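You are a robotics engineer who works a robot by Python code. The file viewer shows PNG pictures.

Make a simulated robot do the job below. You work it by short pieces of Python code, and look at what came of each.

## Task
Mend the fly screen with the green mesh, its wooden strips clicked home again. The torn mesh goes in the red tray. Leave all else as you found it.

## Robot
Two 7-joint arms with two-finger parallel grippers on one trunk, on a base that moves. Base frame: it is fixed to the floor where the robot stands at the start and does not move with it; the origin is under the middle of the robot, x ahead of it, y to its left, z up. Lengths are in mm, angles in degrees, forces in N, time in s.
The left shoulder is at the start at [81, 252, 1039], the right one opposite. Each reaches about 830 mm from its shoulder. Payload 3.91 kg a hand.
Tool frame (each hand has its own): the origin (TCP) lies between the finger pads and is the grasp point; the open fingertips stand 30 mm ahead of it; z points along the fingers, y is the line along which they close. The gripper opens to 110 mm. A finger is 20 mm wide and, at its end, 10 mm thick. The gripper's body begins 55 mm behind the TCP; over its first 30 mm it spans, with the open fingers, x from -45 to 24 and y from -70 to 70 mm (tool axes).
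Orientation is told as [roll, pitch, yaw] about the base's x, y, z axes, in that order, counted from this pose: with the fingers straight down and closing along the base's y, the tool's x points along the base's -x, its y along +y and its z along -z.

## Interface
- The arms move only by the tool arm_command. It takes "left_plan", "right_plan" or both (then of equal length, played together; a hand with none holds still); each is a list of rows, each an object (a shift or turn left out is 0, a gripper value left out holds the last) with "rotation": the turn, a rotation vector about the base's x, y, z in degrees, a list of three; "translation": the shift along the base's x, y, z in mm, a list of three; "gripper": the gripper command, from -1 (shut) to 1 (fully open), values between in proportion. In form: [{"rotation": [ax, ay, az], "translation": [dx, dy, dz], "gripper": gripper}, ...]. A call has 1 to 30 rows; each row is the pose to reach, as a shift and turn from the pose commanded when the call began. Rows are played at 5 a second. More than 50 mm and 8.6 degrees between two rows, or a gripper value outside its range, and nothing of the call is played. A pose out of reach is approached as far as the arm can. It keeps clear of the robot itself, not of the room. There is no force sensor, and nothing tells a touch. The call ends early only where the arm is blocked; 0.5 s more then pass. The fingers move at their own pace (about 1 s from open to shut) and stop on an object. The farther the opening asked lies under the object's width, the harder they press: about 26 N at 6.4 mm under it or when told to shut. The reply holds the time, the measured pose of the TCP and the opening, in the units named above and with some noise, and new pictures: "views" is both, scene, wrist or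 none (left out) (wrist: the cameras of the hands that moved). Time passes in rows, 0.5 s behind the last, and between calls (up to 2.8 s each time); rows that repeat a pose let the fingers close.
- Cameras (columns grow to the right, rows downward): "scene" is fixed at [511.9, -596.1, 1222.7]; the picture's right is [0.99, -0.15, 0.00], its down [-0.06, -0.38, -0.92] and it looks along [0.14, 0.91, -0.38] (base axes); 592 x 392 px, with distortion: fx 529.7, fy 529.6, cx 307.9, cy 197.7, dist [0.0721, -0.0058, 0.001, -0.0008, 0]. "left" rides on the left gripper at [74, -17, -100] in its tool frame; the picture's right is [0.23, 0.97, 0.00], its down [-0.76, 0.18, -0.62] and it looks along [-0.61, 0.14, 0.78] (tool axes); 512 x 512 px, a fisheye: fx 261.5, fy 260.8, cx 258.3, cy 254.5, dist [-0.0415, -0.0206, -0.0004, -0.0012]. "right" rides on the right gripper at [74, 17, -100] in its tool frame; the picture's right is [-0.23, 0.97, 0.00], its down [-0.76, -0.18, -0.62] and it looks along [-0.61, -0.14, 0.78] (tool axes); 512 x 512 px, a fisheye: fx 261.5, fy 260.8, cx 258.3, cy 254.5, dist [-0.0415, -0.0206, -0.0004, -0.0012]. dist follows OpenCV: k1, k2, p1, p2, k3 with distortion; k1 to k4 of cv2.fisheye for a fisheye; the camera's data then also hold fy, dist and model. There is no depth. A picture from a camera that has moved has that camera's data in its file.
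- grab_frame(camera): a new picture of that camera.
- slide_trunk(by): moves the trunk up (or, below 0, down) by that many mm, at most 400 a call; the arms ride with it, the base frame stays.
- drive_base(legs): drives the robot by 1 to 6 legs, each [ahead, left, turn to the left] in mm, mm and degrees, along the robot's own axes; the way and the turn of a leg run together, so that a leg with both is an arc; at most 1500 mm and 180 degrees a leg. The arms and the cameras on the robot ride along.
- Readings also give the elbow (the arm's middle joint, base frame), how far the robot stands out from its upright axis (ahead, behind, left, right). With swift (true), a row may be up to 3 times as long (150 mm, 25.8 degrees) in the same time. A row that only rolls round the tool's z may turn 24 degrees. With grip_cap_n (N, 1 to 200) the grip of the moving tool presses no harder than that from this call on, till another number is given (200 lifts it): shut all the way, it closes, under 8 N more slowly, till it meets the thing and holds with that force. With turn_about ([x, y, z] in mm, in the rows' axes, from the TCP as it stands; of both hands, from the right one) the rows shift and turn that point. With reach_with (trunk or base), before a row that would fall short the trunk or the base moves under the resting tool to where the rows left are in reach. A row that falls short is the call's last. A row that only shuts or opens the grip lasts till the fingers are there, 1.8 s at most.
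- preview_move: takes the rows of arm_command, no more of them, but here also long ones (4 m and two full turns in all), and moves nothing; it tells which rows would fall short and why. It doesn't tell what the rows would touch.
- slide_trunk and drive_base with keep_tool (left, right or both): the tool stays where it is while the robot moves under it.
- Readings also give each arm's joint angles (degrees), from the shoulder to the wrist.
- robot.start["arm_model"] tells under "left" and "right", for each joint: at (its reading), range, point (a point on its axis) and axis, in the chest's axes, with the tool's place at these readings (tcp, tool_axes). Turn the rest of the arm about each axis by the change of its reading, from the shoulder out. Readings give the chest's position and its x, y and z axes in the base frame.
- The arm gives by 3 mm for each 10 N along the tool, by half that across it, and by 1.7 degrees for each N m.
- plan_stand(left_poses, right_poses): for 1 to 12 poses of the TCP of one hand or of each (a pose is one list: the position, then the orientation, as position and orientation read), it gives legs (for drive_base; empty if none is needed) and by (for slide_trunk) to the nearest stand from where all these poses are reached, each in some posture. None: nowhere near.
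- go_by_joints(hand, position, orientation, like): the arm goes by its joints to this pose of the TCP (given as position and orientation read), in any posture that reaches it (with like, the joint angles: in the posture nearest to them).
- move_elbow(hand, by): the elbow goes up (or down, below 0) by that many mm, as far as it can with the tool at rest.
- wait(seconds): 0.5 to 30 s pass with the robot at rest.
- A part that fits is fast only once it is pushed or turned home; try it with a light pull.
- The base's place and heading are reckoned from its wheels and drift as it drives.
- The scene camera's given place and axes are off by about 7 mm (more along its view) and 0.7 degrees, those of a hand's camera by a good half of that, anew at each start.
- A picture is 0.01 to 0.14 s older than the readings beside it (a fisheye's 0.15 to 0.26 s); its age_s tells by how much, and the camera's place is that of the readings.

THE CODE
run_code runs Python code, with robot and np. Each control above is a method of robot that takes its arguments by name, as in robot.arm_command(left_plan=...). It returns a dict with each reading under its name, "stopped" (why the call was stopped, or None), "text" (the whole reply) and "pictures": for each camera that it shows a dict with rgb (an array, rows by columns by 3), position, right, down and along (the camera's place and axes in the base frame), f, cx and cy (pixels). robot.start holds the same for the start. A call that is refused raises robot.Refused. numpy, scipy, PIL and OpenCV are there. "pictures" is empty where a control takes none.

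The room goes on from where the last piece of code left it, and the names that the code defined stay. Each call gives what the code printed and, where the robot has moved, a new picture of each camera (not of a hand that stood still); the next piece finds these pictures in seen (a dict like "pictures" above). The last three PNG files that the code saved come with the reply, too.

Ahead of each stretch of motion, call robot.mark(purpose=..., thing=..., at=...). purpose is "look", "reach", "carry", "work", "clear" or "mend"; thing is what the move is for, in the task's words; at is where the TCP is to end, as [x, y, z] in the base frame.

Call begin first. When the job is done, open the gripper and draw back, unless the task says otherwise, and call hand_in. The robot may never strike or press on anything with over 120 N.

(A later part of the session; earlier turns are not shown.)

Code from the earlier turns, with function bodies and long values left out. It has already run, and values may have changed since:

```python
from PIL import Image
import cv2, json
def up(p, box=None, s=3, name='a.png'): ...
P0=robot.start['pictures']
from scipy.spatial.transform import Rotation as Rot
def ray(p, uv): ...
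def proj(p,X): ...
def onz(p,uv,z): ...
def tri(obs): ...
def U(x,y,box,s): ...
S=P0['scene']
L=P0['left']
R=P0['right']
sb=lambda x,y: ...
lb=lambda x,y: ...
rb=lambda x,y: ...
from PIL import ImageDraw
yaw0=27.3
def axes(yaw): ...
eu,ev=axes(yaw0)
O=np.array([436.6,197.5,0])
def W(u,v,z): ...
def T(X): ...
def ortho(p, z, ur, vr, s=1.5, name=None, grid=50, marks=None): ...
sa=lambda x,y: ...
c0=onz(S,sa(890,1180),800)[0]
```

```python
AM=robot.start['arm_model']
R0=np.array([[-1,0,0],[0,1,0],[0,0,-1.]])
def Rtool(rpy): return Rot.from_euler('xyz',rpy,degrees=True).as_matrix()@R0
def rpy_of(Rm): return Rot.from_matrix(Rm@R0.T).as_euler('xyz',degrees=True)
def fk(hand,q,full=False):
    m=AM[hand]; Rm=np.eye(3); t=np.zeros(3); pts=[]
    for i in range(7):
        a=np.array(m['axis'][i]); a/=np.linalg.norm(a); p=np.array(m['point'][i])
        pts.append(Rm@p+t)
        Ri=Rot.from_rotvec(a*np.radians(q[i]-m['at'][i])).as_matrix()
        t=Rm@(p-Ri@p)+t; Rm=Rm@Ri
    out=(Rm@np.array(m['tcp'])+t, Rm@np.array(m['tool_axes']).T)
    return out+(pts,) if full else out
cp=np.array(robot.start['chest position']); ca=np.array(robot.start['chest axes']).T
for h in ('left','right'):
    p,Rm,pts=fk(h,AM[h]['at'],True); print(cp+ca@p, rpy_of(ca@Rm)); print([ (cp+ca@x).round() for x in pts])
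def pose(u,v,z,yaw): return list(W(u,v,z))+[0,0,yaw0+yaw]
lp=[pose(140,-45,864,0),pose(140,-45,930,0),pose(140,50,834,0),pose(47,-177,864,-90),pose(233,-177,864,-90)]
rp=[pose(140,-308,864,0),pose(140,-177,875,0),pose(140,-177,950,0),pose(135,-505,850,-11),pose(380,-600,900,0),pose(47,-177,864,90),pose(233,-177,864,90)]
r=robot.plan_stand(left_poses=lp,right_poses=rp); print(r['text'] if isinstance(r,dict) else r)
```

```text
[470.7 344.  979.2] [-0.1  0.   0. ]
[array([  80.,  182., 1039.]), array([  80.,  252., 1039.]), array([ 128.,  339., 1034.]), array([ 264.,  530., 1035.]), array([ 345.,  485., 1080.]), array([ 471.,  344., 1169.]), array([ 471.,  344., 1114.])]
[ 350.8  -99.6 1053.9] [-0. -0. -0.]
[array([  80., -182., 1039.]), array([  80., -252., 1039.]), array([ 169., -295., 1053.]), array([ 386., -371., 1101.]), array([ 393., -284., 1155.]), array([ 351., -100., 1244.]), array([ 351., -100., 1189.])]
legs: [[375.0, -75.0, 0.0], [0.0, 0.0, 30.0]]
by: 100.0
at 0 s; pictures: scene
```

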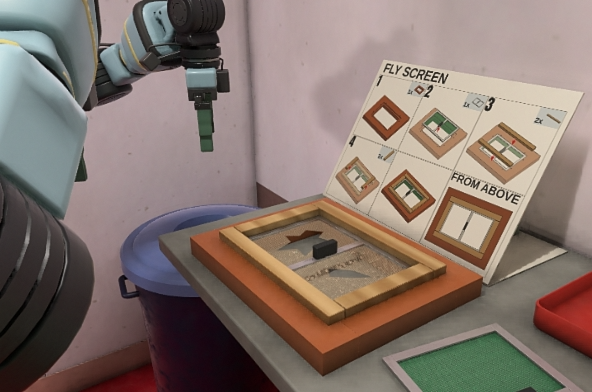

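```python
from scipy.optimize import least_squares
def rod(a,th):
    K=np.array([[0,-a[2],a[1]],[a[2],0,-a[0]],[-a[1],a[0],0]]); return np.eye(3)+np.sin(th)*K+(1-np.cos(th))*K@K
AX={h:np.array(AM[h]['axis'])/np.linalg.norm(AM[h]['axis'],axis=1,keepdims=True) for h in AM if h in('left','right')}
def fk(hand,q,full=False):
    m=AM[hand]; Rm=np.eye(3); t=np.zeros(3); pts=[]
    for i in range(7):
        p=np.array(m['point'][i]); pts.append(Rm@p+t)
        Ri=rod(AX[hand][i],np.radians(q[i]-m['at'][i]))
        t=Rm@(p-Ri@p)+t; Rm=Rm@Ri
    out=(Rm@np.array(m['tcp'])+t, Rm@np.array(m['tool_axes']).T)
    return out+(pts,) if full else out
def ik(hand,ps,cp,ca,q0=None):
    rg=np.array(AM[hand]['range']); mid=rg.mean(1); half=(rg[:,1]-rg[:,0])/2
    pt=ca.T@(np.array(ps[:3])-cp); Rt=ca.T@Rtool(ps[3:])
    def f(q):
        p,Rm=fk(hand,q)
        return np.r_[p-pt, 300*Rot.from_matrix(Rm@Rt.T).as_rotvec(), 1.0*((q-mid)/half)**3]
    q0=np.clip(AM[hand]['at'] if q0 is None else q0,rg[:,0]+.5,rg[:,1]-.5)
    s=least_squares(f,q0,bounds=(rg[:,0],rg[:,1]),max_nfev=80)
    q=s.x; pts=fk(hand,q,True)[2]
    return q,np.linalg.norm(s.fun[:6]),np.min(np.minimum(q-rg[:,0],rg[:,1]-q)),cp+ca@pts[3]
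def chest_at(u,v,hd,dz=0):
    Rz=Rot.from_euler('z',hd,degrees=True).as_matrix()
    return W(u,v,0)+Rz@np.array([61.5,6.9,1050+dz]), Rz@ca
for (u,v,hd,dz) in [(-300,-280,27,0),(-300,-280,27,100),(-260,-280,27,100),(-300,-230,20,100)]:
    c,a=chest_at(u,v,hd,dz); print(u,v,hd,dz)
    for h,pl in (('left',lp),('right',rp)):
        for ps in pl:
            q,e,m,el=ik(h,ps,c,a); print('  ',h,T(ps[:3]).round(),round(ps[5]-yaw0),q.round(),'err',round(e,1),'margin',round(m),'elbow',T(el).round())
```

```text
-300 -280 27 0
   left [140. -45. 864.] 0 [126.  54. -90. 122.  92. -91.  68.] err 0.0 margin 22 elbow [  -1.  230. 1049.]
   left [140. -45. 930.] 0 [135.  53. -88. 121. 101. -96.  68.] err 0.0 margin 19 elbow [  -1.  227. 1082.]
   left [140.  50. 834.] 0 [117.  69. -85. 121.  87. -90.  53.] err 0.0 margin 23 elbow [ -70.  276. 1025.]
   left [  47. -177.  864.] -90 [130.  32. -93. 133.  94. -86.  11.] err 0.0 margin 11 elbow [  76.  130. 1071.]
   left [ 233. -177.  864.] -90 [128.  26. -94.  94.  94. -88. -22.] err 0.0 margin 27 elbow [  91.   97. 1062.]
   right [ 140. -308.  864.] 0 [131.  20. -96. 108. -84.  85. -92.] err 0.0 margin 30 elbow [  97. -613. 1078.]
   right [ 140. -177.  875.] 0 [132.  -2. -95.  88. -81.  85. -91.] err 0.0 margin 21 elbow [ 105. -483. 1085.]
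   right [ 140. -177.  950.] 0 [140.  -3. -91.  85. -74.  90. -93.] err 0.0 margin 20 elbow [  95. -482. 1132.]
   right [ 135. -505.  850.] -11 [ 126.   54.  -92.  123.  -89.   89. -101.] err 0.0 margin 21 elbow [  -6. -779. 1046.]
   right [ 380. -600.  900.] 0 [ 130.   30.  -94.   48.  -85.   93. -162.] err 0.0 margin 10 elbow [  79. -665. 1071.]
   right [  47. -177.  864.] 90 [ 130.   -3.  -93.  104.  -84.   85. -163.] err 0.0 margin 9 elbow [ 106. -479. 1076.]
   right [ 233. -177.  864.] 90 [ 131.   -1.  -97.   87.  -90.   81. -172.] err 86.6 margin 0 elbow [ 107. -491. 1078.]
-300 -280 27 100
   left [140. -45. 864.] 0 [112.  53. -92. 120.  78. -84.  68.] err 0.0 margin 24 elbow [  -1.  227. 1093.]
   left [140. -45. 930.] 0 [122.  54. -91. 122.  88. -88.  69.] err 0.0 margin 22 elbow [  -0.  230. 1131.]
   left [140.  50. 834.] 0 [101.  66. -84. 117.  75. -81.  52.] err 0.0 margin 27 elbow [ -69.  270. 1080.]
   left [  47. -177.  864.] -90 [ 117.   32. -101.  131.   76.  -83.   11.] err 0.0 margin 13 elbow [  76.  127. 1099.]
   left [ 233. -177.  864.] -90 [116.  26. -94.  92.  83. -83. -22.] err 0.0 margin 32 elbow [  90.   93. 1097.]
   right [ 140. -308.  864.] 0 [ 120.   19. -101.  106.  -97.   80.  -92.] err 0.0 margin 35 elbow [ 100. -608. 1113.]
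   right [ 140. -177.  875.] 0 [120.  -3. -99.  86. -93.  81. -91.] err 0.0 margin 20 elbow [ 107. -480. 1114.]
   right [ 140. -177.  950.] 0 [129.  -3. -96.  88. -84.  84. -91.] err 0.0 margin 20 elbow [ 107. -483. 1168.]
   right [ 135. -505.  850.] -11 [ 112.   53.  -95.  120. -103.   81. -101.] err 0.0 margin 24 elbow [  -5. -775. 1093.]
   right [ 380. -600.  900.] 0 [ 120.   30.  -93.   48.  -89.   85. -162.] err 0.0 margin 10 elbow [  80. -665. 1119.]
   right [  47. -177.  864.] 90 [ 121.   -4. -102.  102.  -95.   79. -163.] err 0.0 margin 9 elbow [ 106. -474. 1116.]
   right [ 233. -177.  864.] 90 [ 131.   -5. -114.   85.  -90.   64. -172.] err 80.2 margin 0 elbow [ 105. -470. 1167.]
-260 -280 27 100
   left [140. -45. 864.] 0 [111.  57. -92. 129.  76. -84.  73.] err 0.0 margin 15 elbow [  24.  239. 1091.]
   left [140. -45. 930.] 0 [121.  57. -91. 131.  87. -88.  74.] err 0.0 margin 13 elbow [  25.  242. 1130.]
   left [140.  50. 834.] 0 [ 97.  71. -82. 125.  73. -81.  55.] err 0.0 margin 19 elbow [ -55.  283. 1081.]
   left [  47. -177.  864.] -90 [ 117.   30. -103.  138.   74.  -83.   19.] err 0.0 margin 6 elbow [ 120.  120. 1099.]
   left [ 233. -177.  864.] -90 [117.  28. -96. 102.  82. -83. -15.] err 0.0 margin 32 elbow [ 125.  109. 1098.]
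   right [ 140. -308.  864.] 0 [ 120.   20. -102.  114.  -98.   80.  -85.] err 0.0 margin 30 elbow [ 139. -611. 1113.]
   right [ 140. -177.  875.] 0 [120.  -3. -99.  94. -94.  81. -83.] err 0.0 margin 20 elbow [ 147. -481. 1115.]
   right [ 140. -177.  950.] 0 [130.  -2. -96.  95. -84.  84. -83.] err 0.0 margin 21 elbow [ 147. -484. 1171.]
   right [ 135. -505.  850.] -11 [ 111.   56.  -95.  128. -106.   82.  -96.] err 0.0 margin 16 elbow [  19. -787. 1089.]
   right [ 380. -600.  900.] 0 [ 120.   39.  -93.   66.  -90.   84. -153.] err 0.0 margin 19 elbow [  94. -712. 1122.]
   right [  47. -177.  864.] 90 [ 121.   -6. -103.  108.  -97.   79. -156.] err 0.0 margin 16 elbow [ 144. -464. 1115.]
   right [ 233. -177.  864.] 90 [ 129.   -5. -111.   88.  -90.   68. -172.] err 57.1 margin 0 elbow [ 146. -473. 1160.]
-300 -230 20 100
   left [140. -45. 864.] 0 [111.  56. -92. 126.  77. -84.  78.] err 0.0 margin 18 elbow [  48.  247. 1092.]
   left [140. -45. 930.] 0 [121.  57. -91. 128.  87. -88.  79.] err 0.0 margin 16 elbow [  50.  250. 1130.]
   left [140.  50. 834.] 0 [ 97.  71. -82. 125.  73. -81.  62.] err 0.0 margin 19 elbow [ -27.  303. 1081.]
   left [  47. -177.  864.] -90 [ 117.   30. -102.  132.   76.  -83.   21.] err 0.0 margin 12 elbow [ 127.  118. 1100.]
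   left [ 233. -177.  864.] -90 [116.  29. -95.  96.  83. -83. -14.] err 0.0 margin 32 elbow [ 129.  110. 1097.]
   right [ 140. -308.  864.] 0 [ 120.   18. -101.  105.  -96.   80. -100.] err 0.0 margin 35 elbow [  58. -600. 1113.]
   right [ 140. -177.  875.] 0 [120.  -3. -99.  88. -93.  81. -96.] err 0.0 margin 20 elbow [  80. -476. 1114.]
   right [ 140. -177.  950.] 0 [129.  -3. -96.  89. -84.  84. -96.] err 0.0 margin 20 elbow [  79. -478. 1168.]
   right [ 135. -505.  850.] -11 [ 114.   50.  -96.  114. -101.   81. -111.] err 0.0 margin 30 elbow [ -51. -745. 1095.]
   right [ 380. -600.  900.] 0 [ 120.   19.  -92.   33.  -90.   84. -172.] err 14.1 margin 0 elbow [  58. -602. 1116.]
   right [  47. -177.  864.] 90 [ 121.   -3. -103.  105.  -96.   78. -168.] err 0.0 margin 4 elbow [  80. -477. 1120.]
   right [ 233. -177.  864.] 90 [ 134.   -8. -119.   88.  -90.   59. -172.] err 94.4 margin 0 elbow [  76. -452. 1186.]
at 0 s; pictures: none, as the robot has not moved
```

```python
tgt=W(-290,-280,0)[:2]; d=tgt-np.array([1.5,-7.3]); th=np.radians(yaw0)
V=np.array([[np.sin(th),-(1-np.cos(th))],[1-np.cos(th),np.sin(th)]])/th
al=np.linalg.solve(V,d); print(tgt,al)
robot.mark(purpose='reach',thing='wooden strips of the fly screen',at=[float(x) for x in W(180,70,979)])
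r=robot.drive_base(legs=[[float(al[0]),float(al[1]),yaw0]])
print(r['text'])
last=r
```

```text
[ 307.3 -184.3] [ 257.8 -246.5]
clock: 2.9
left_position: [556.6, 348.8, 979.8]
left_orientation: [-0.1, 0.0, 28.0]
left_width: 110.2
left_joint angles: [117.8, 61.1, -59.2, 108.7, 95.9, -115.2, 48.2]
left_elbow: [288.9, 413.8, 1033.7]
right_position: [658.0, -99.1, 1053.5]
right_orientation: [-0.2, 0.0, 28.0]
right_width: 110.2
right_joint angles: [132.3, 25.2, -58.7, 120.0, -63.6, 115.2, -77.0]
right_elbow: [818.4, -325.4, 1100.2]
trunk travel left (down, up): [-300.0, 214.0]
robot x, y, heading: [302.8, -183.1, 27.8]
stands out: [524.0, 316.0, 608.0, 443.0]
chest position: [358.9, -147.5, 1050.7]
chest axes: [[0.7358, 0.3905, -0.5532], [-0.4692, 0.8831, -0.0007], [0.4883, 0.2601, 0.833]]
at 3 s; pictures: scene, right, left
```

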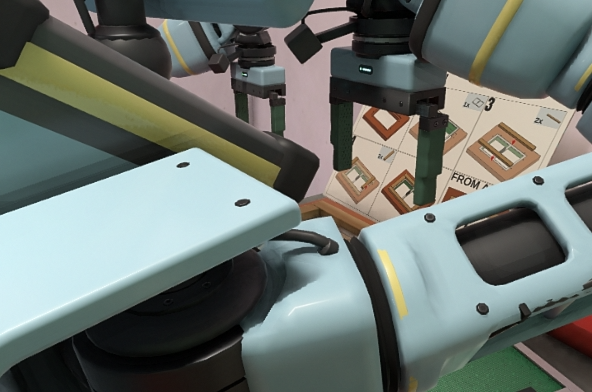

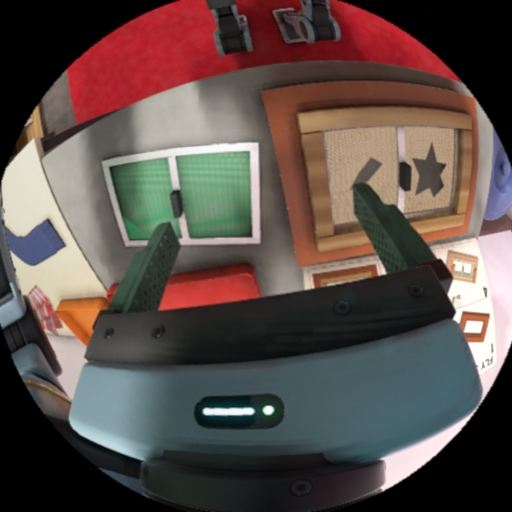

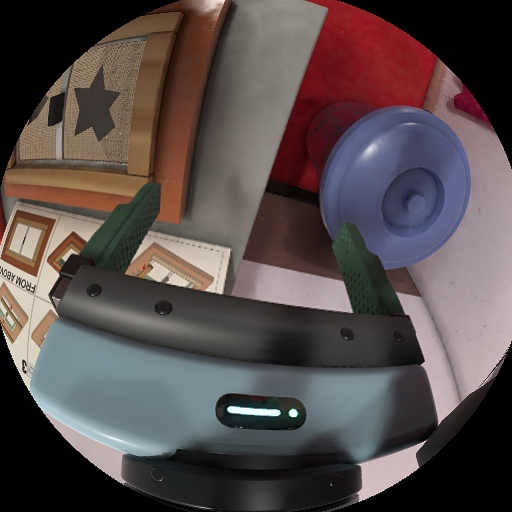

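```python
def grab(c):
    r=robot.grab_frame(camera=c); return r['pictures'][c]
def grabn(c,n=4):
    ps=[grab(c) for _ in range(n)]
    p=dict(ps[-1]); p['rgb']=np.mean([q['rgb'].astype(float) for q in ps],0).round().astype(np.uint8)
    for k in ('position','right','down','along'): p[k]=np.mean([q[k] for q in ps],0)
    p['n']=[q['position'] for q in ps]
    return p
R1=grabn('right'); L1=grabn('left')
np.set_printoptions(precision=2,suppress=True)
print(R1['n'],L1['n'])
ortho(R1,800,(-80,500),(-900,60),1.5,'a.png')
ortho(R1,844,(-20,310),(-380,20),3,'b.png')
ortho(L1,844,(-20,340),(-300,120),3,'c.png')
```

```text
[array([ 585.5, -118.9, 1154.6]), array([ 585.5, -118.9, 1154.6]), array([ 585.5, -118.9, 1154.6]), array([ 585.5, -118.9, 1154.6])] [array([ 498.1,  298.2, 1078.4]), array([ 498.1,  298.2, 1078.4]), array([ 498.1,  298.2, 1078.4]), array([ 498.1,  298.2, 1078.4])]
at 3 s; pictures: a.png, b.png, c.png
```

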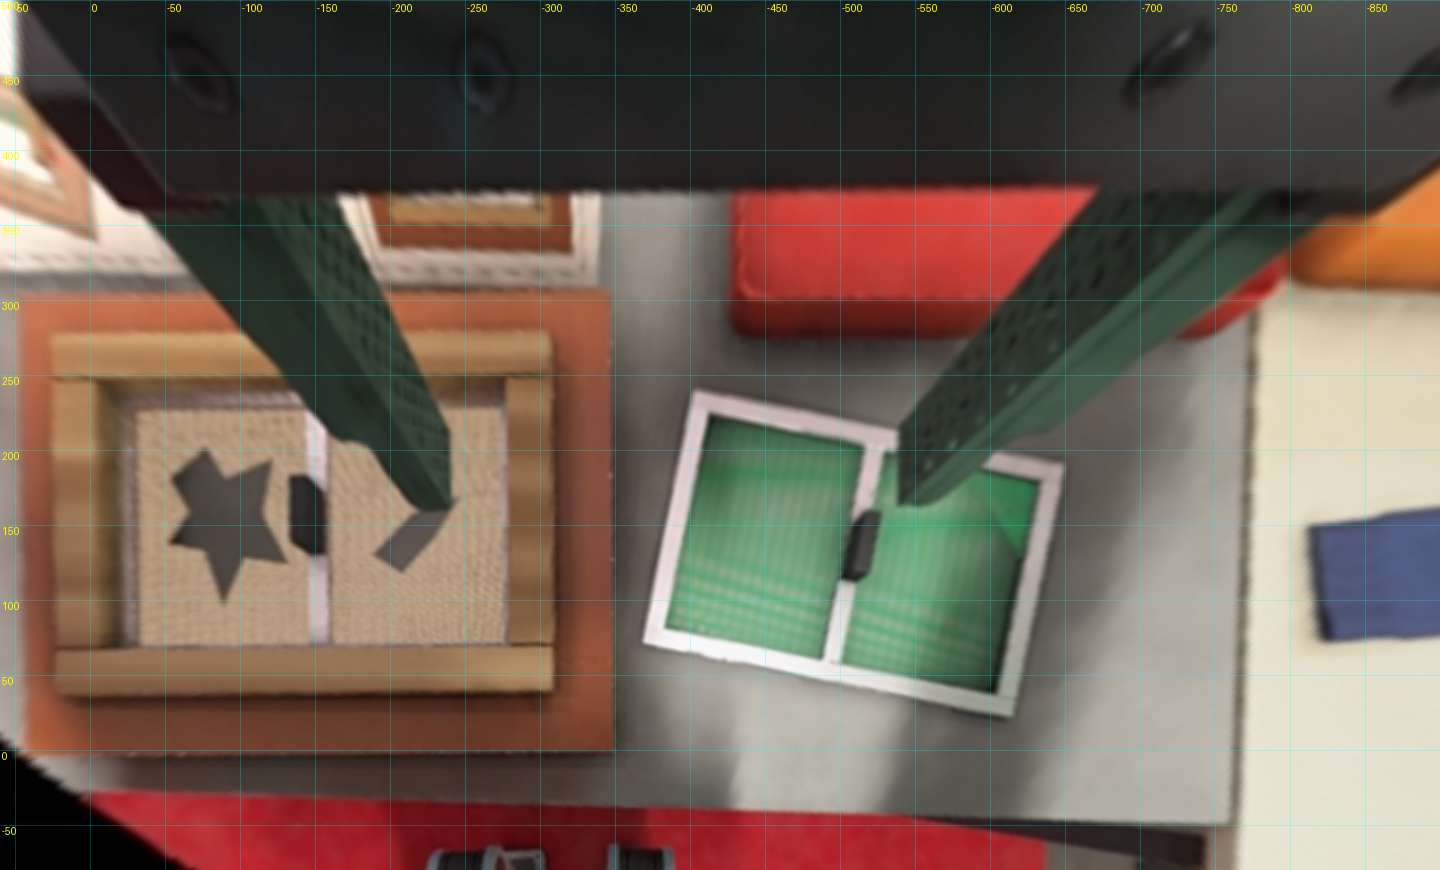

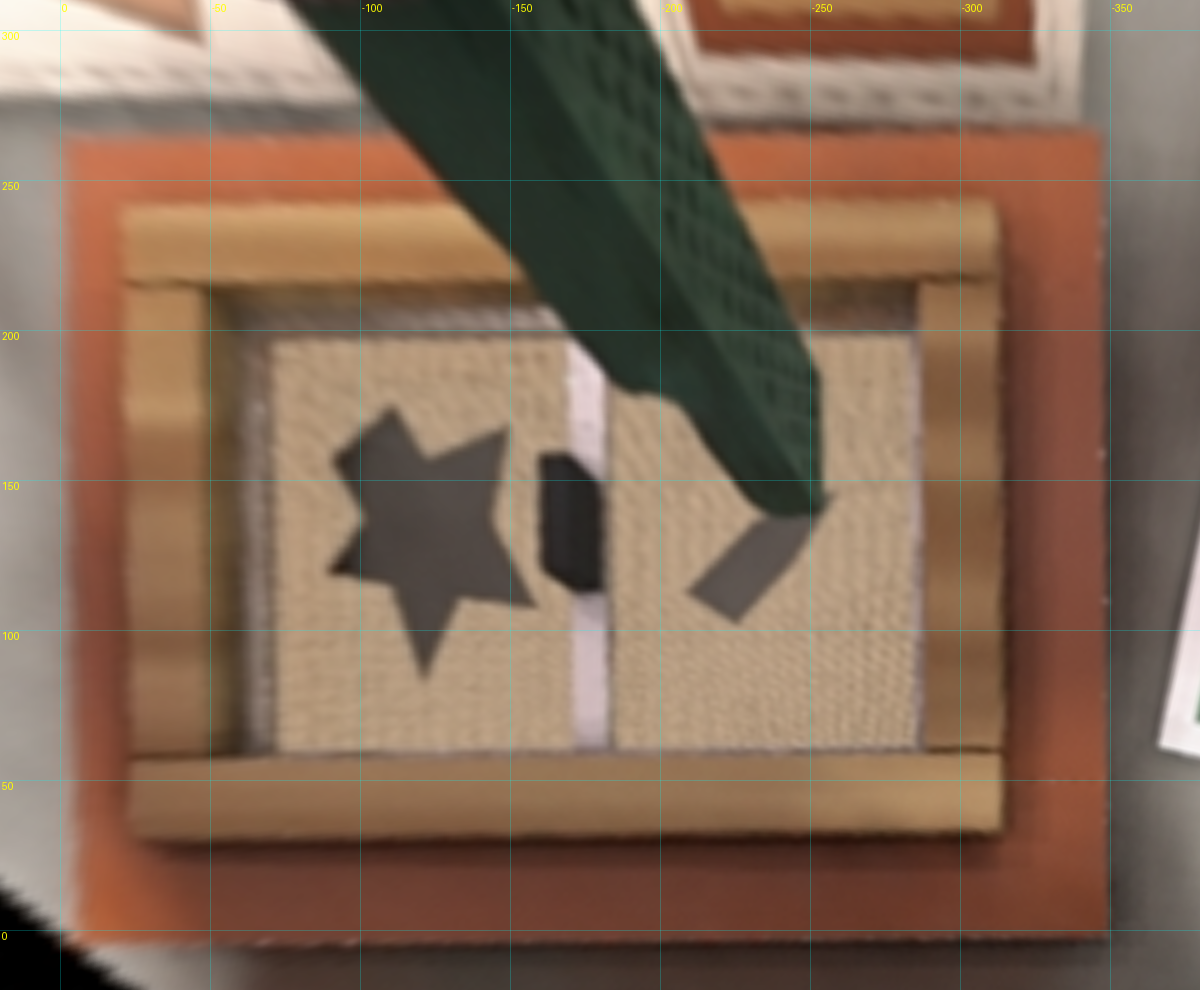

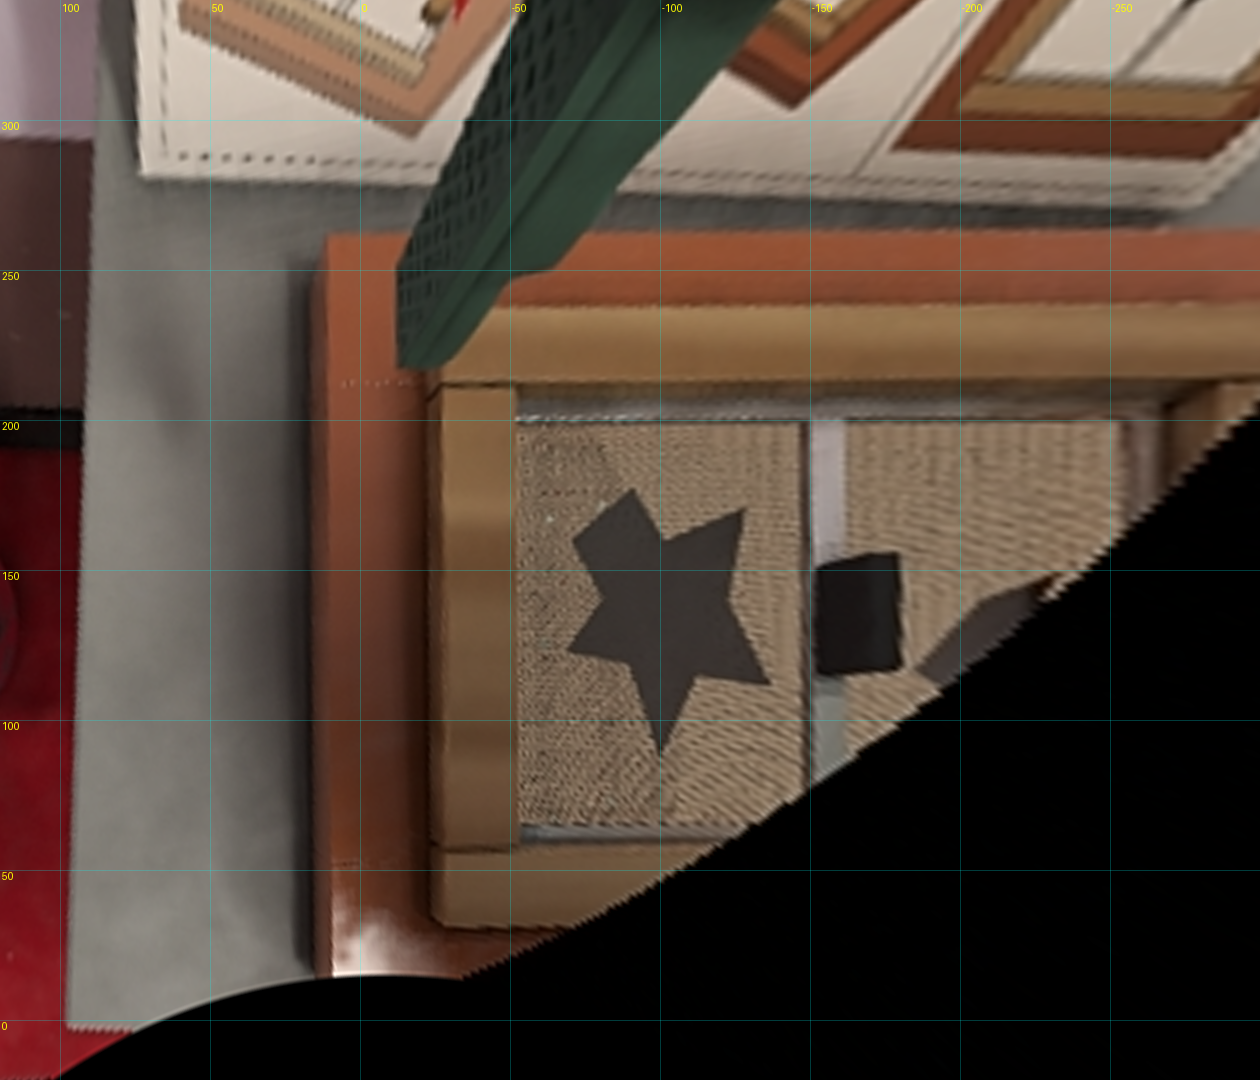

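```python
def crop(p,box,s,step=10):
    im=Image.fromarray(p['rgb']).crop(box); im=im.resize((im.width*s,im.height*s),Image.BICUBIC)
    d=ImageDraw.Draw(im,'RGBA')
    for x in range(int(np.ceil(box[0]/step)*step),box[2],step):
        X=(x+.5-box[0])*s; d.line([(X,0),(X,8)],fill=(255,255,0,255)); d.text((X+2,8),str(x),fill=(255,255,0,255))
    for y in range(int(np.ceil(box[1]/step)*step),box[3],step):
        Y=(y+.5-box[1])*s; d.line([(0,Y),(8,Y)],fill=(255,255,0,255)); d.text((10,Y-5),str(y),fill=(255,255,0,255))
    return im
def hcat(ims,name):
    Wd=sum(i.width for i in ims); H=max(i.height for i in ims); o=Image.new('RGB',(Wd,H)); x=0
    for i in ims: o.paste(i,(x,0)); x+=i.width
    o.save(name)
def mark_pts(im,box,s,pts,col=(255,0,255)):
    d=ImageDraw.Draw(im)
    for x,y in pts:
        X=(x+.5-box[0])*s; Y=(y+.5-box[1])*s; d.ellipse([X-2,Y-2,X+2,Y+2],fill=col)
def toolcam(h):
    sg=1 if h=='left' else -1
    p=dict(P0[h]); Rm=Rtool(robot.start[h+'_orientation'])
    p['position']=np.array([74,-17*sg,-100.])
    for k in('right','down','along'): p[k]=Rm.T@P0[h][k]
    return p
for h in('left','right'):
    c=toolcam(h); print(h,{k:c[k].round(4).tolist() for k in('right','down','along')})
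def gam(p,g=0.6):
    q=dict(p); q['rgb']=(255*(p['rgb']/255.)**g).astype(np.uint8); return q
for h,p,bs,n in (('left',L1,[(80,170,180,290),(320,210,420,330)],'a.png'),('right',R1,[(100,210,200,330),(340,170,440,290)],'b.png')):
    c=toolcam(h); ims=[]
    pts=proj(c,[(x,y,z) for x in(-10,10) for y in(-55.1,55.1,-65.1,65.1) for z in (30,20,10,0,-10,-20,-30)])
    for b in bs:
        im=crop(gam(p),b,8); mark_pts(im,b,8,pts); ims.append(im)
    hcat(ims,n)
```

```text
left {'right': [0.2272, 0.9739, 0.0003], 'down': [-0.7623, 0.178, -0.6223], 'along': [-0.606, 0.1413, 0.7828]}
right {'right': [-0.2265, 0.974, 0.0], 'down': [-0.7624, -0.1773, -0.6224], 'along': [-0.6063, -0.141, 0.7827]}
at 3 s; pictures: a.png, b.png
```

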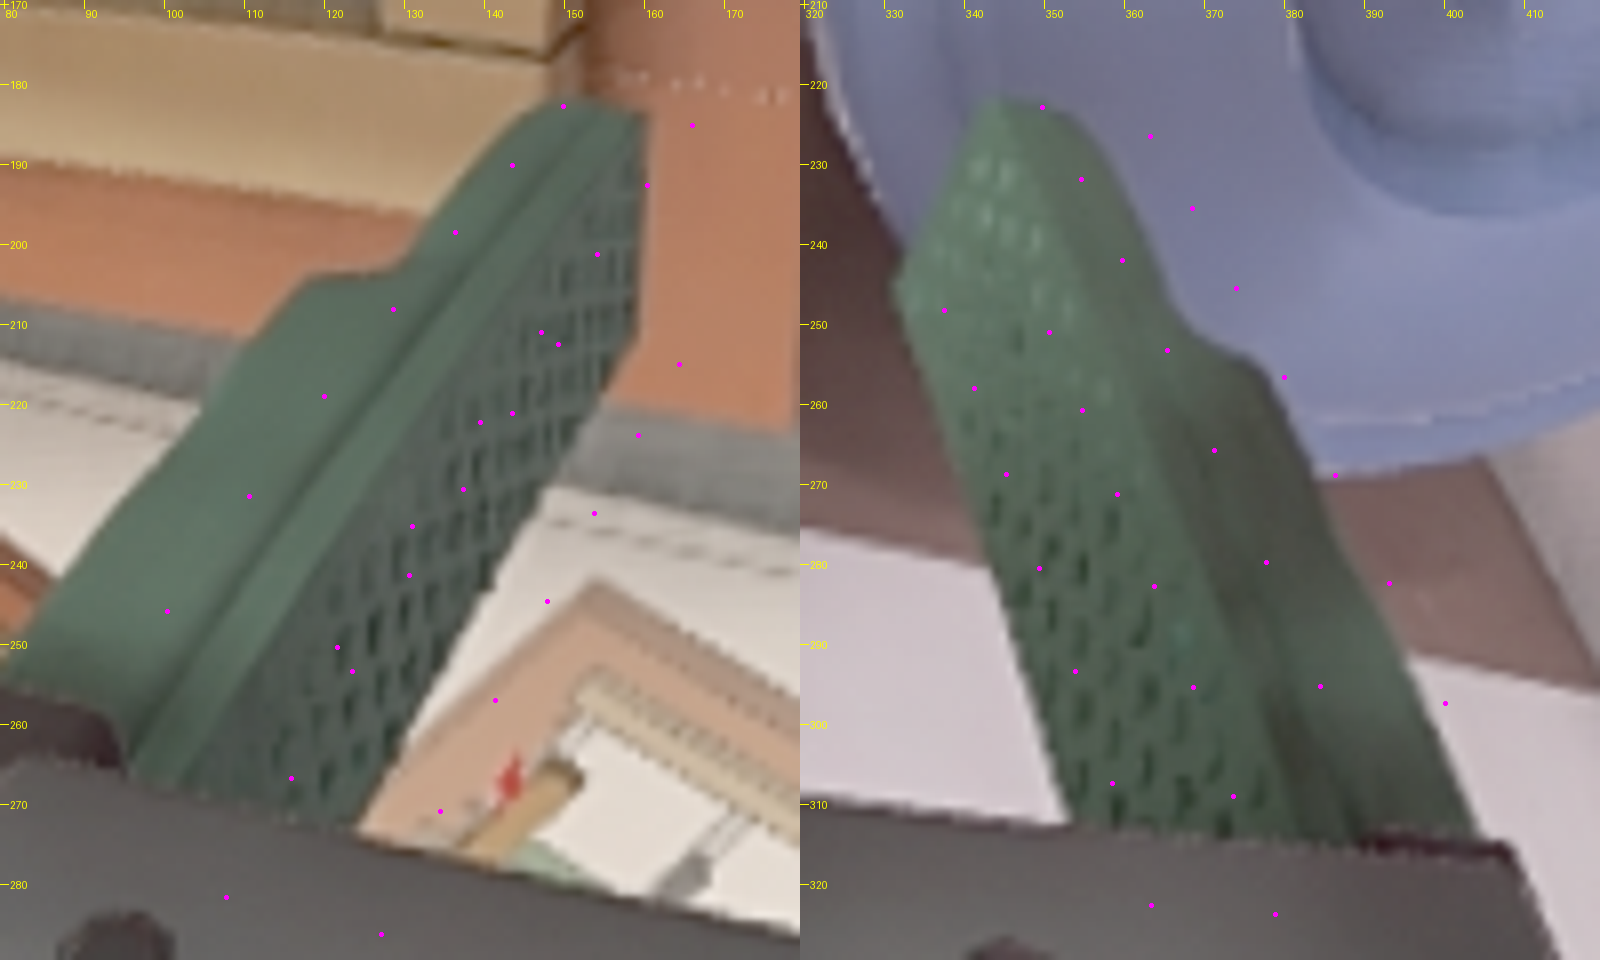

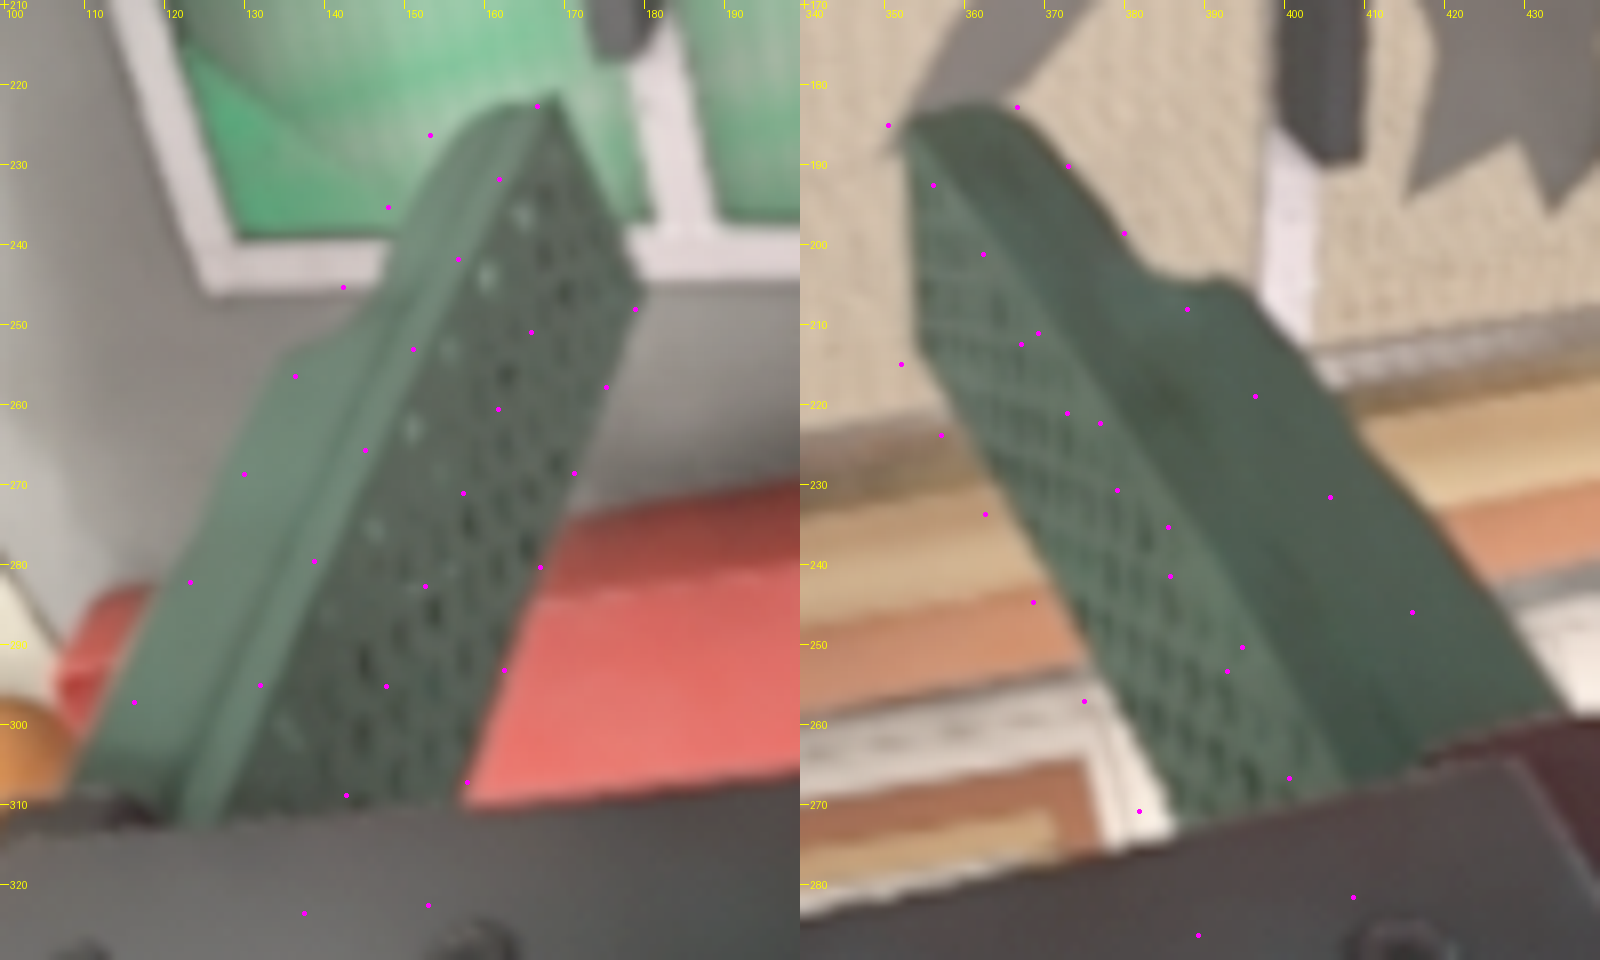

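```python
from scipy.ndimage import map_coordinates, gaussian_filter
NOM={}
for h,sg in(('left',1),('right',-1)):
    al=np.array([-74,17*sg,0.]);  al=al/np.linalg.norm(al)*0.6224; al[2]=np.sqrt(1-0.6224**2)
    rt=np.array([17*sg,74,0.]); rt/=np.linalg.norm(rt); dn=np.cross(al,rt)
    c=dict(P0[h]); c.update(position=np.array([74,-17*sg,-100.]),right=rt,down=dn,along=al); NOM[h]=c
def camM(p): return np.array([p['right'],p['down'],p['along']],float)
def orthoM(M):
    u,_,vt=np.linalg.svd(M); return u@vt
def adj(p,d):
    M=orthoM(camM(p)); q=dict(p); q['position']=p['position']+M.T@d[:3]
    M2=(M.T@Rot.from_rotvec(np.radians(d[3:6])).as_matrix()).T
    q['right'],q['down'],q['along']=M2; return q
def move_cam(p,Rw,tw,about):
    q=dict(p); q['position']=Rw@(p['position']-about)+about+tw
    for k in('right','down','along'): q[k]=Rw@p[k]
    return q
PAR={'left':np.zeros(6),'right':np.zeros(6),'scene':np.zeros(6),'drift':np.zeros(3),
     'frame':np.array([137,-169,0.4]),'dim':np.array([139,177,105,144,26.]),'z':np.array([801,831,847.]),'tip':np.array([10,30.])}
VIEWS={}
def addview(n,p,cam,width=110.2,stand=1):
    VIEWS[n]=dict(p=p,cam=cam,width=width,stand=stand,obs=[]); PAR['n_'+n]=np.zeros(6)
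def vcam(n,P=None):
    P=PAR if P is None else P; v=VIEWS[n]; q=adj(v['p'],P[v['cam']])
    if v['cam']!='scene':
        nz=P['n_'+n]; q=move_cam(q,Rot.from_rotvec(np.radians(nz[3:])).as_matrix(),nz[:3],q['position']-np.array([0,0,100]))
    if v['stand']==0:
        dr=P['drift']; q=move_cam(q,Rot.from_euler('z',dr[2],degrees=True).as_matrix(),np.r_[dr[:2],0],W(137,-169,0))
    return q
def FW(a,b,z,fr):
    c,s=np.cos(np.radians(fr[2])),np.sin(np.radians(fr[2]))
    return W(fr[0]+c*a-s*b,fr[1]+s*a+c*b,z)
def edge3d(name,P):
    # name=(ring,side); side N,F,L,R
    ring,side=name[:2]; fr=P[name[2]] if len(name)>2 else P['frame']; Fa,Fb,Sa,Sb,w=P['dim']; zt,zf,zs=P['z']
    A,B,z={'ft':(Fa,Fb,zf),'fb':(Fa,Fb,zt),'so':(Sa,Sb,zs),'si':(Sa-w,Sb-w,zs)}[ring] if ring in('ft','fb','so','si') else RING[ring](P)
    e={'N':((-A,-B),(-A,B)),'F':((A,-B),(A,B)),'L':((-A,B),(A,B)),'R':((-A,-B),(A,-B))}[side]
    return FW(*e[0],z,fr),FW(*e[1],z,fr)
RING={}
def gripmask(h,width,P=None):
    P=PAR if P is None else P
    c=adj(NOM[h],P[h]); m=np.zeros((512,512),np.uint8)
    cv2.circle(m,(258,254),256,1,-1)
    for sg in(1,-1):
        pts=proj(c,[(x,sg*(width/2+y),z) for x in(-11.5,11.5) for (y,z) in((-1.5,32),(11,32),(18,3),(22,-55),(-1.5,-55))])
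        cv2.fillConvexPoly(m,cv2.convexHull(pts.round().astype(np.int32)),0)
    poly=np.array([(58,248),(95,255),(250,290),(425,310),(450,420),(450,512),(20,512),(24,380),(45,290)])
    if h=='right': poly=np.c_[513-poly[:,0],poly[:,1]]
    cv2.fillPoly(m,[poly.astype(np.int32)],0)
    return m
def find_edge(n,name,rng=3.0,t0=0.06,t1=0.94,N=24,minc=6):
    v=VIEWS[n]; c=vcam(n); A,B=edge3d(name,PAR); t=np.linspace(t0,t1,N)
    X=A+(B-A)*t[:,None]; px=proj(c,X); tg=proj(c,X+(B-A)*1e-3)-px; tg/=np.linalg.norm(tg,axis=1,keepdims=True); nm=np.c_[-tg[:,1],tg[:,0]]
    img=v['p']['rgb'].astype(float); H,Wd=img.shape[:2]
    mask=gripmask(v['cam'],v['width']) if v['cam']!='scene' else np.ones((H,Wd),np.uint8)
    ss=np.arange(-rng-1,rng+1.01,0.25); out=[]
    for i in range(N):
        if not(4<px[i,0]<Wd-5 and 4<px[i,1]<H-5): continue
        pts=px[i]+ss[:,None,None]*nm[i]+np.array([-2,-1,0,1,2])[None,:,None]*tg[i]
        if map_coordinates(mask,[pts[...,1],pts[...,0]],order=0).min()==0: continue
        pr=np.stack([map_coordinates(img[...,k],[pts[...,1],pts[...,0]],order=1).mean(1) for k in range(3)],1)
        pr=gaussian_filter(pr,(2,0),mode='nearest'); g=np.linalg.norm(np.gradient(pr,axis=0),axis=1)*4
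        j=4+np.argmax(g[4:-4])
        if j in(4,len(ss)-5) or g[j]<minc: continue
        o=0.5*(g[j-1]-g[j+1])/(g[j-1]-2*g[j]+g[j+1]); out.append(px[i]+(ss[j]+o*.25)*nm[i])
    return np.array(out).reshape(-1,2)
def setedges(n,names,**k):
    v=VIEWS[n]; v['obs']=[]
    for nm in names:
        e=find_edge(n,nm,**k)
        if len(e)>=4: v['obs'].append((nm,e))
FING=[('left',(1,-55.1),(160.3,183.3)),('left',(-1,-55.1),(159.0,211.8)),('left',(1,55.1),(342.3,221.7)),('left',(-1,55.1),(331.0,245.3)),
      ('right',(1,-55.1),(169.0,220.7)),('right',(-1,-55.1),(180.3,245.5)),('right',(1,55.1),(352.5,184.3)),('right',(-1,55.1),(353.8,212.5))]
PRI={'left':(0,[2.5]*3+[.3]*3),'right':(0,[2.5]*3+[.3]*3),'scene':(0,[5,5,8,.6,.6,.6]),'drift':(0,[10,10,1]),'tip':(np.array([10,30]),[.5,.7])}
def line_res(c,A,B,e):
    d=ray(c,e); nrm=np.cross(A-c['position'],B-c['position']); nrm/=np.linalg.norm(nrm); return d@nrm*c['f']
def solve(keys,views,verbose=True):
    keys=list(keys)+['n_'+n for n in views if VIEWS[n]['cam']!='scene']
    x0=np.concatenate([PAR[k] for k in keys]); 
    def unpack(x):
        P=dict(PAR); i=0
        for k in keys: P[k]=x[i:i+len(PAR[k])]; i+=len(PAR[k])
        return P
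    # rays in the camera frame are fixed
    rc={}
    for n in views:
        c=dict(VIEWS[n]['p']); c.update(right=np.array([1,0,0.]),down=np.array([0,1,0.]),along=np.array([0,0,1.]))
        rc[n]=[ray(c,e) for _,e in VIEWS[n]['obs']]
    def f(x,rep=False):
        P=unpack(x); res=[]
        for n in views:
            c=vcam(n,P); M=camM(c); rr=[]
            for (nm,e),d in zip(VIEWS[n]['obs'],rc[n]):
                A,B=edge3d(nm,P); nr=np.cross(A-c['position'],B-c['position']); nr/=np.linalg.norm(nr)
                r=(d@(M@nr))*c['f']; rr.append(''.join(nm[:2])+'%+.1f/%.1f'%(np.median(r),r.std()))
                r=np.sign(r)*np.sqrt(np.log1p((r/.6)**2))*.6
                res.append(r/0.3/np.sqrt(max(len(r)/3,1)))
            if rep: print(n,' '.join(rr))
        fr=[]
        for h,(sx,y),uv in FING:
            fr.append((proj(adj(NOM[h],P[h]),[sx*P['tip'][0],y,P['tip'][1]])[0]-uv))
        res.append(np.ravel(fr)/0.4)
        if rep: print('fingers',np.ravel(fr).round(1))
        for k in keys:
            if k in PRI: res.append((P[k]-PRI[k][0])/np.array(PRI[k][1]))
            elif k.startswith('n_'): res.append(P[k]/np.array([.7]*3+[.12]*3))
        return np.concatenate(res)
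    s=least_squares(f,x0,max_nfev=30); PAR.update(unpack(s.x))
    if verbose:
        f(s.x,True); sd=np.sqrt(np.diag(np.linalg.pinv(s.jac.T@s.jac))); i=0
        for k in keys:
            if not k.startswith('n_'): print(k,PAR[k],'+-',sd[i:i+len(PAR[k])])
            i+=len(PAR[k])
def overlay(n,box=None,s=3):
    v=VIEWS[n]; box=box or (0,0,v['p']['rgb'].shape[1],v['p']['rgb'].shape[0]); im=crop(v['p'],box,s,50); c=vcam(n)
    d=ImageDraw.Draw(im,'RGBA')
    for nm,e in v['obs']:
        A,B=edge3d(nm,PAR); px=proj(c,A+(B-A)*np.linspace(0,1,30)[:,None]); d.line([((x+.5-box[0])*s,(y+.5-box[1])*s) for x,y in px],fill=(0,255,255,150))
        mark_pts(im,box,s,e)
    return im
addview('S0',S,'scene',stand=0); addview('L0',L,'left',stand=0); addview('R0',R,'right',stand=0); addview('L1',L1,'left'); addview('R1',R1,'right')
solve(['left','right','tip'],[])
PAR['drift']=np.r_[(-2*eu+7*ev)[:2],0.4]
ring=lambda r,s='NFLR':[(r,x) for x in s]
ED={'S0':ring('ft','NFR')+ring('fb','NR')+ring('so')+ring('si'),
    'L0':ring('ft','NL')+ring('fb','L')+ring('so','NL')+ring('si','NLR'),
    'R0':ring('ft','NL')+ring('fb','N')+ring('so','NL')+ring('si','NL'),
    'L1':ring('ft','FL')+ring('so','FL')+ring('si','NFL'),
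    'R1':ring('ft')+ring('so')+ring('si')}
for rg in(3,2.5,1.5):
    for n in ED: setedges(n,ED[n],rng=rg)
    solve(['left','right','scene','drift','frame','dim','z','tip'],list(ED),rg==1.5)
overlay('R1',(240,60,512,290),5).save('a.png'); overlay('L1',(0,0,260,240),5).save('b.png'); overlay('S0',(170,180,500,392),4).save('c.png')
```

```text
fingers [ 0.   0.3 -0.  -0.   0.1 -0.4 -0.   0.2 -0.1  0.2  0.1 -0.2 -0.  -0.1
  0.   0.1]
left [ 3.86  1.45 -1.08 -0.03  0.28 -0.44] +- [0.84 0.84 0.63 0.28 0.27 0.13]
right [-1.38  1.17  0.05 -0.02 -0.01 -0.05] +- [0.83 0.83 0.63 0.28 0.27 0.13]
tip [ 9.53 30.19] +- [0.1  0.65]
S0 ftN+0.0/0.1 ftF-0.1/0.3 ftR-0.1/0.1 fbN-0.0/0.1 fbR+0.1/0.1 soN+0.1/0.1 soF+0.1/0.1 soL-0.1/0.1 soR-0.0/0.1 siN-0.0/0.1 siF-0.1/0.0 siL+0.2/0.2 siR-0.1/0.2
L0 ftN+0.1/0.1 ftL-0.1/0.1 fbL+0.1/0.2 soN+0.1/0.1 soL+0.2/0.1 siN-0.3/0.2 siL-0.1/0.1 siR+0.0/0.1
R0 ftN-0.1/0.1 ftL-0.0/0.1 fbN+0.2/0.0 soN-0.1/0.1 soL-0.1/0.1 siL+0.1/0.1
L1 ftF+0.0/0.1 ftL+0.1/0.2 soF-0.1/0.1 soL-0.1/0.2 siF+0.0/0.2 siL-0.1/0.3
R1 ftN-0.1/0.1 ftF+0.2/0.6 ftL+0.1/0.1 ftR+0.1/0.2 soN+0.2/0.3 soF+0.0/0.1 soL+0.0/0.2 soR+0.7/0.4 siF-0.1/0.0 siL-0.1/0.4 siR-0.4/0.3
fingers [ 0.1  0.4  0.1  0.   0.  -0.6 -0.   0.  -0.2  0.1 -0.  -0.3  0.1 -0.
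  0.1  0.3]
left [ 4.44  1.81 -1.25  0.08  0.08 -0.39] +- [0.47 0.63 0.61 0.18 0.15 0.09]
right [-0.79  1.58  0.25  0.14 -0.19 -0.19] +- [0.42 0.59 0.61 0.16 0.13 0.09]
scene [ 3.84  4.1  -0.18 -0.06 -0.11  0.3 ] +- [2.31 1.84 2.29 0.11 0.15 0.1 ]
drift [-8.03  7.05  0.78] +- [1.09 1.06 0.15]
frame [ 136.36 -170.08    0.68] +- [0.82 0.62 0.13]
dim [140.37 179.99 105.12 144.68  25.38] +- [0.4  0.41 0.32 0.35 0.15]
z [797.2  828.57 842.93] +- [1.36 1.27 1.21]
tip [ 9.52 30.15] +- [0.1  0.65]
at 3 s; pictures: a.png, b.png, c.png
```

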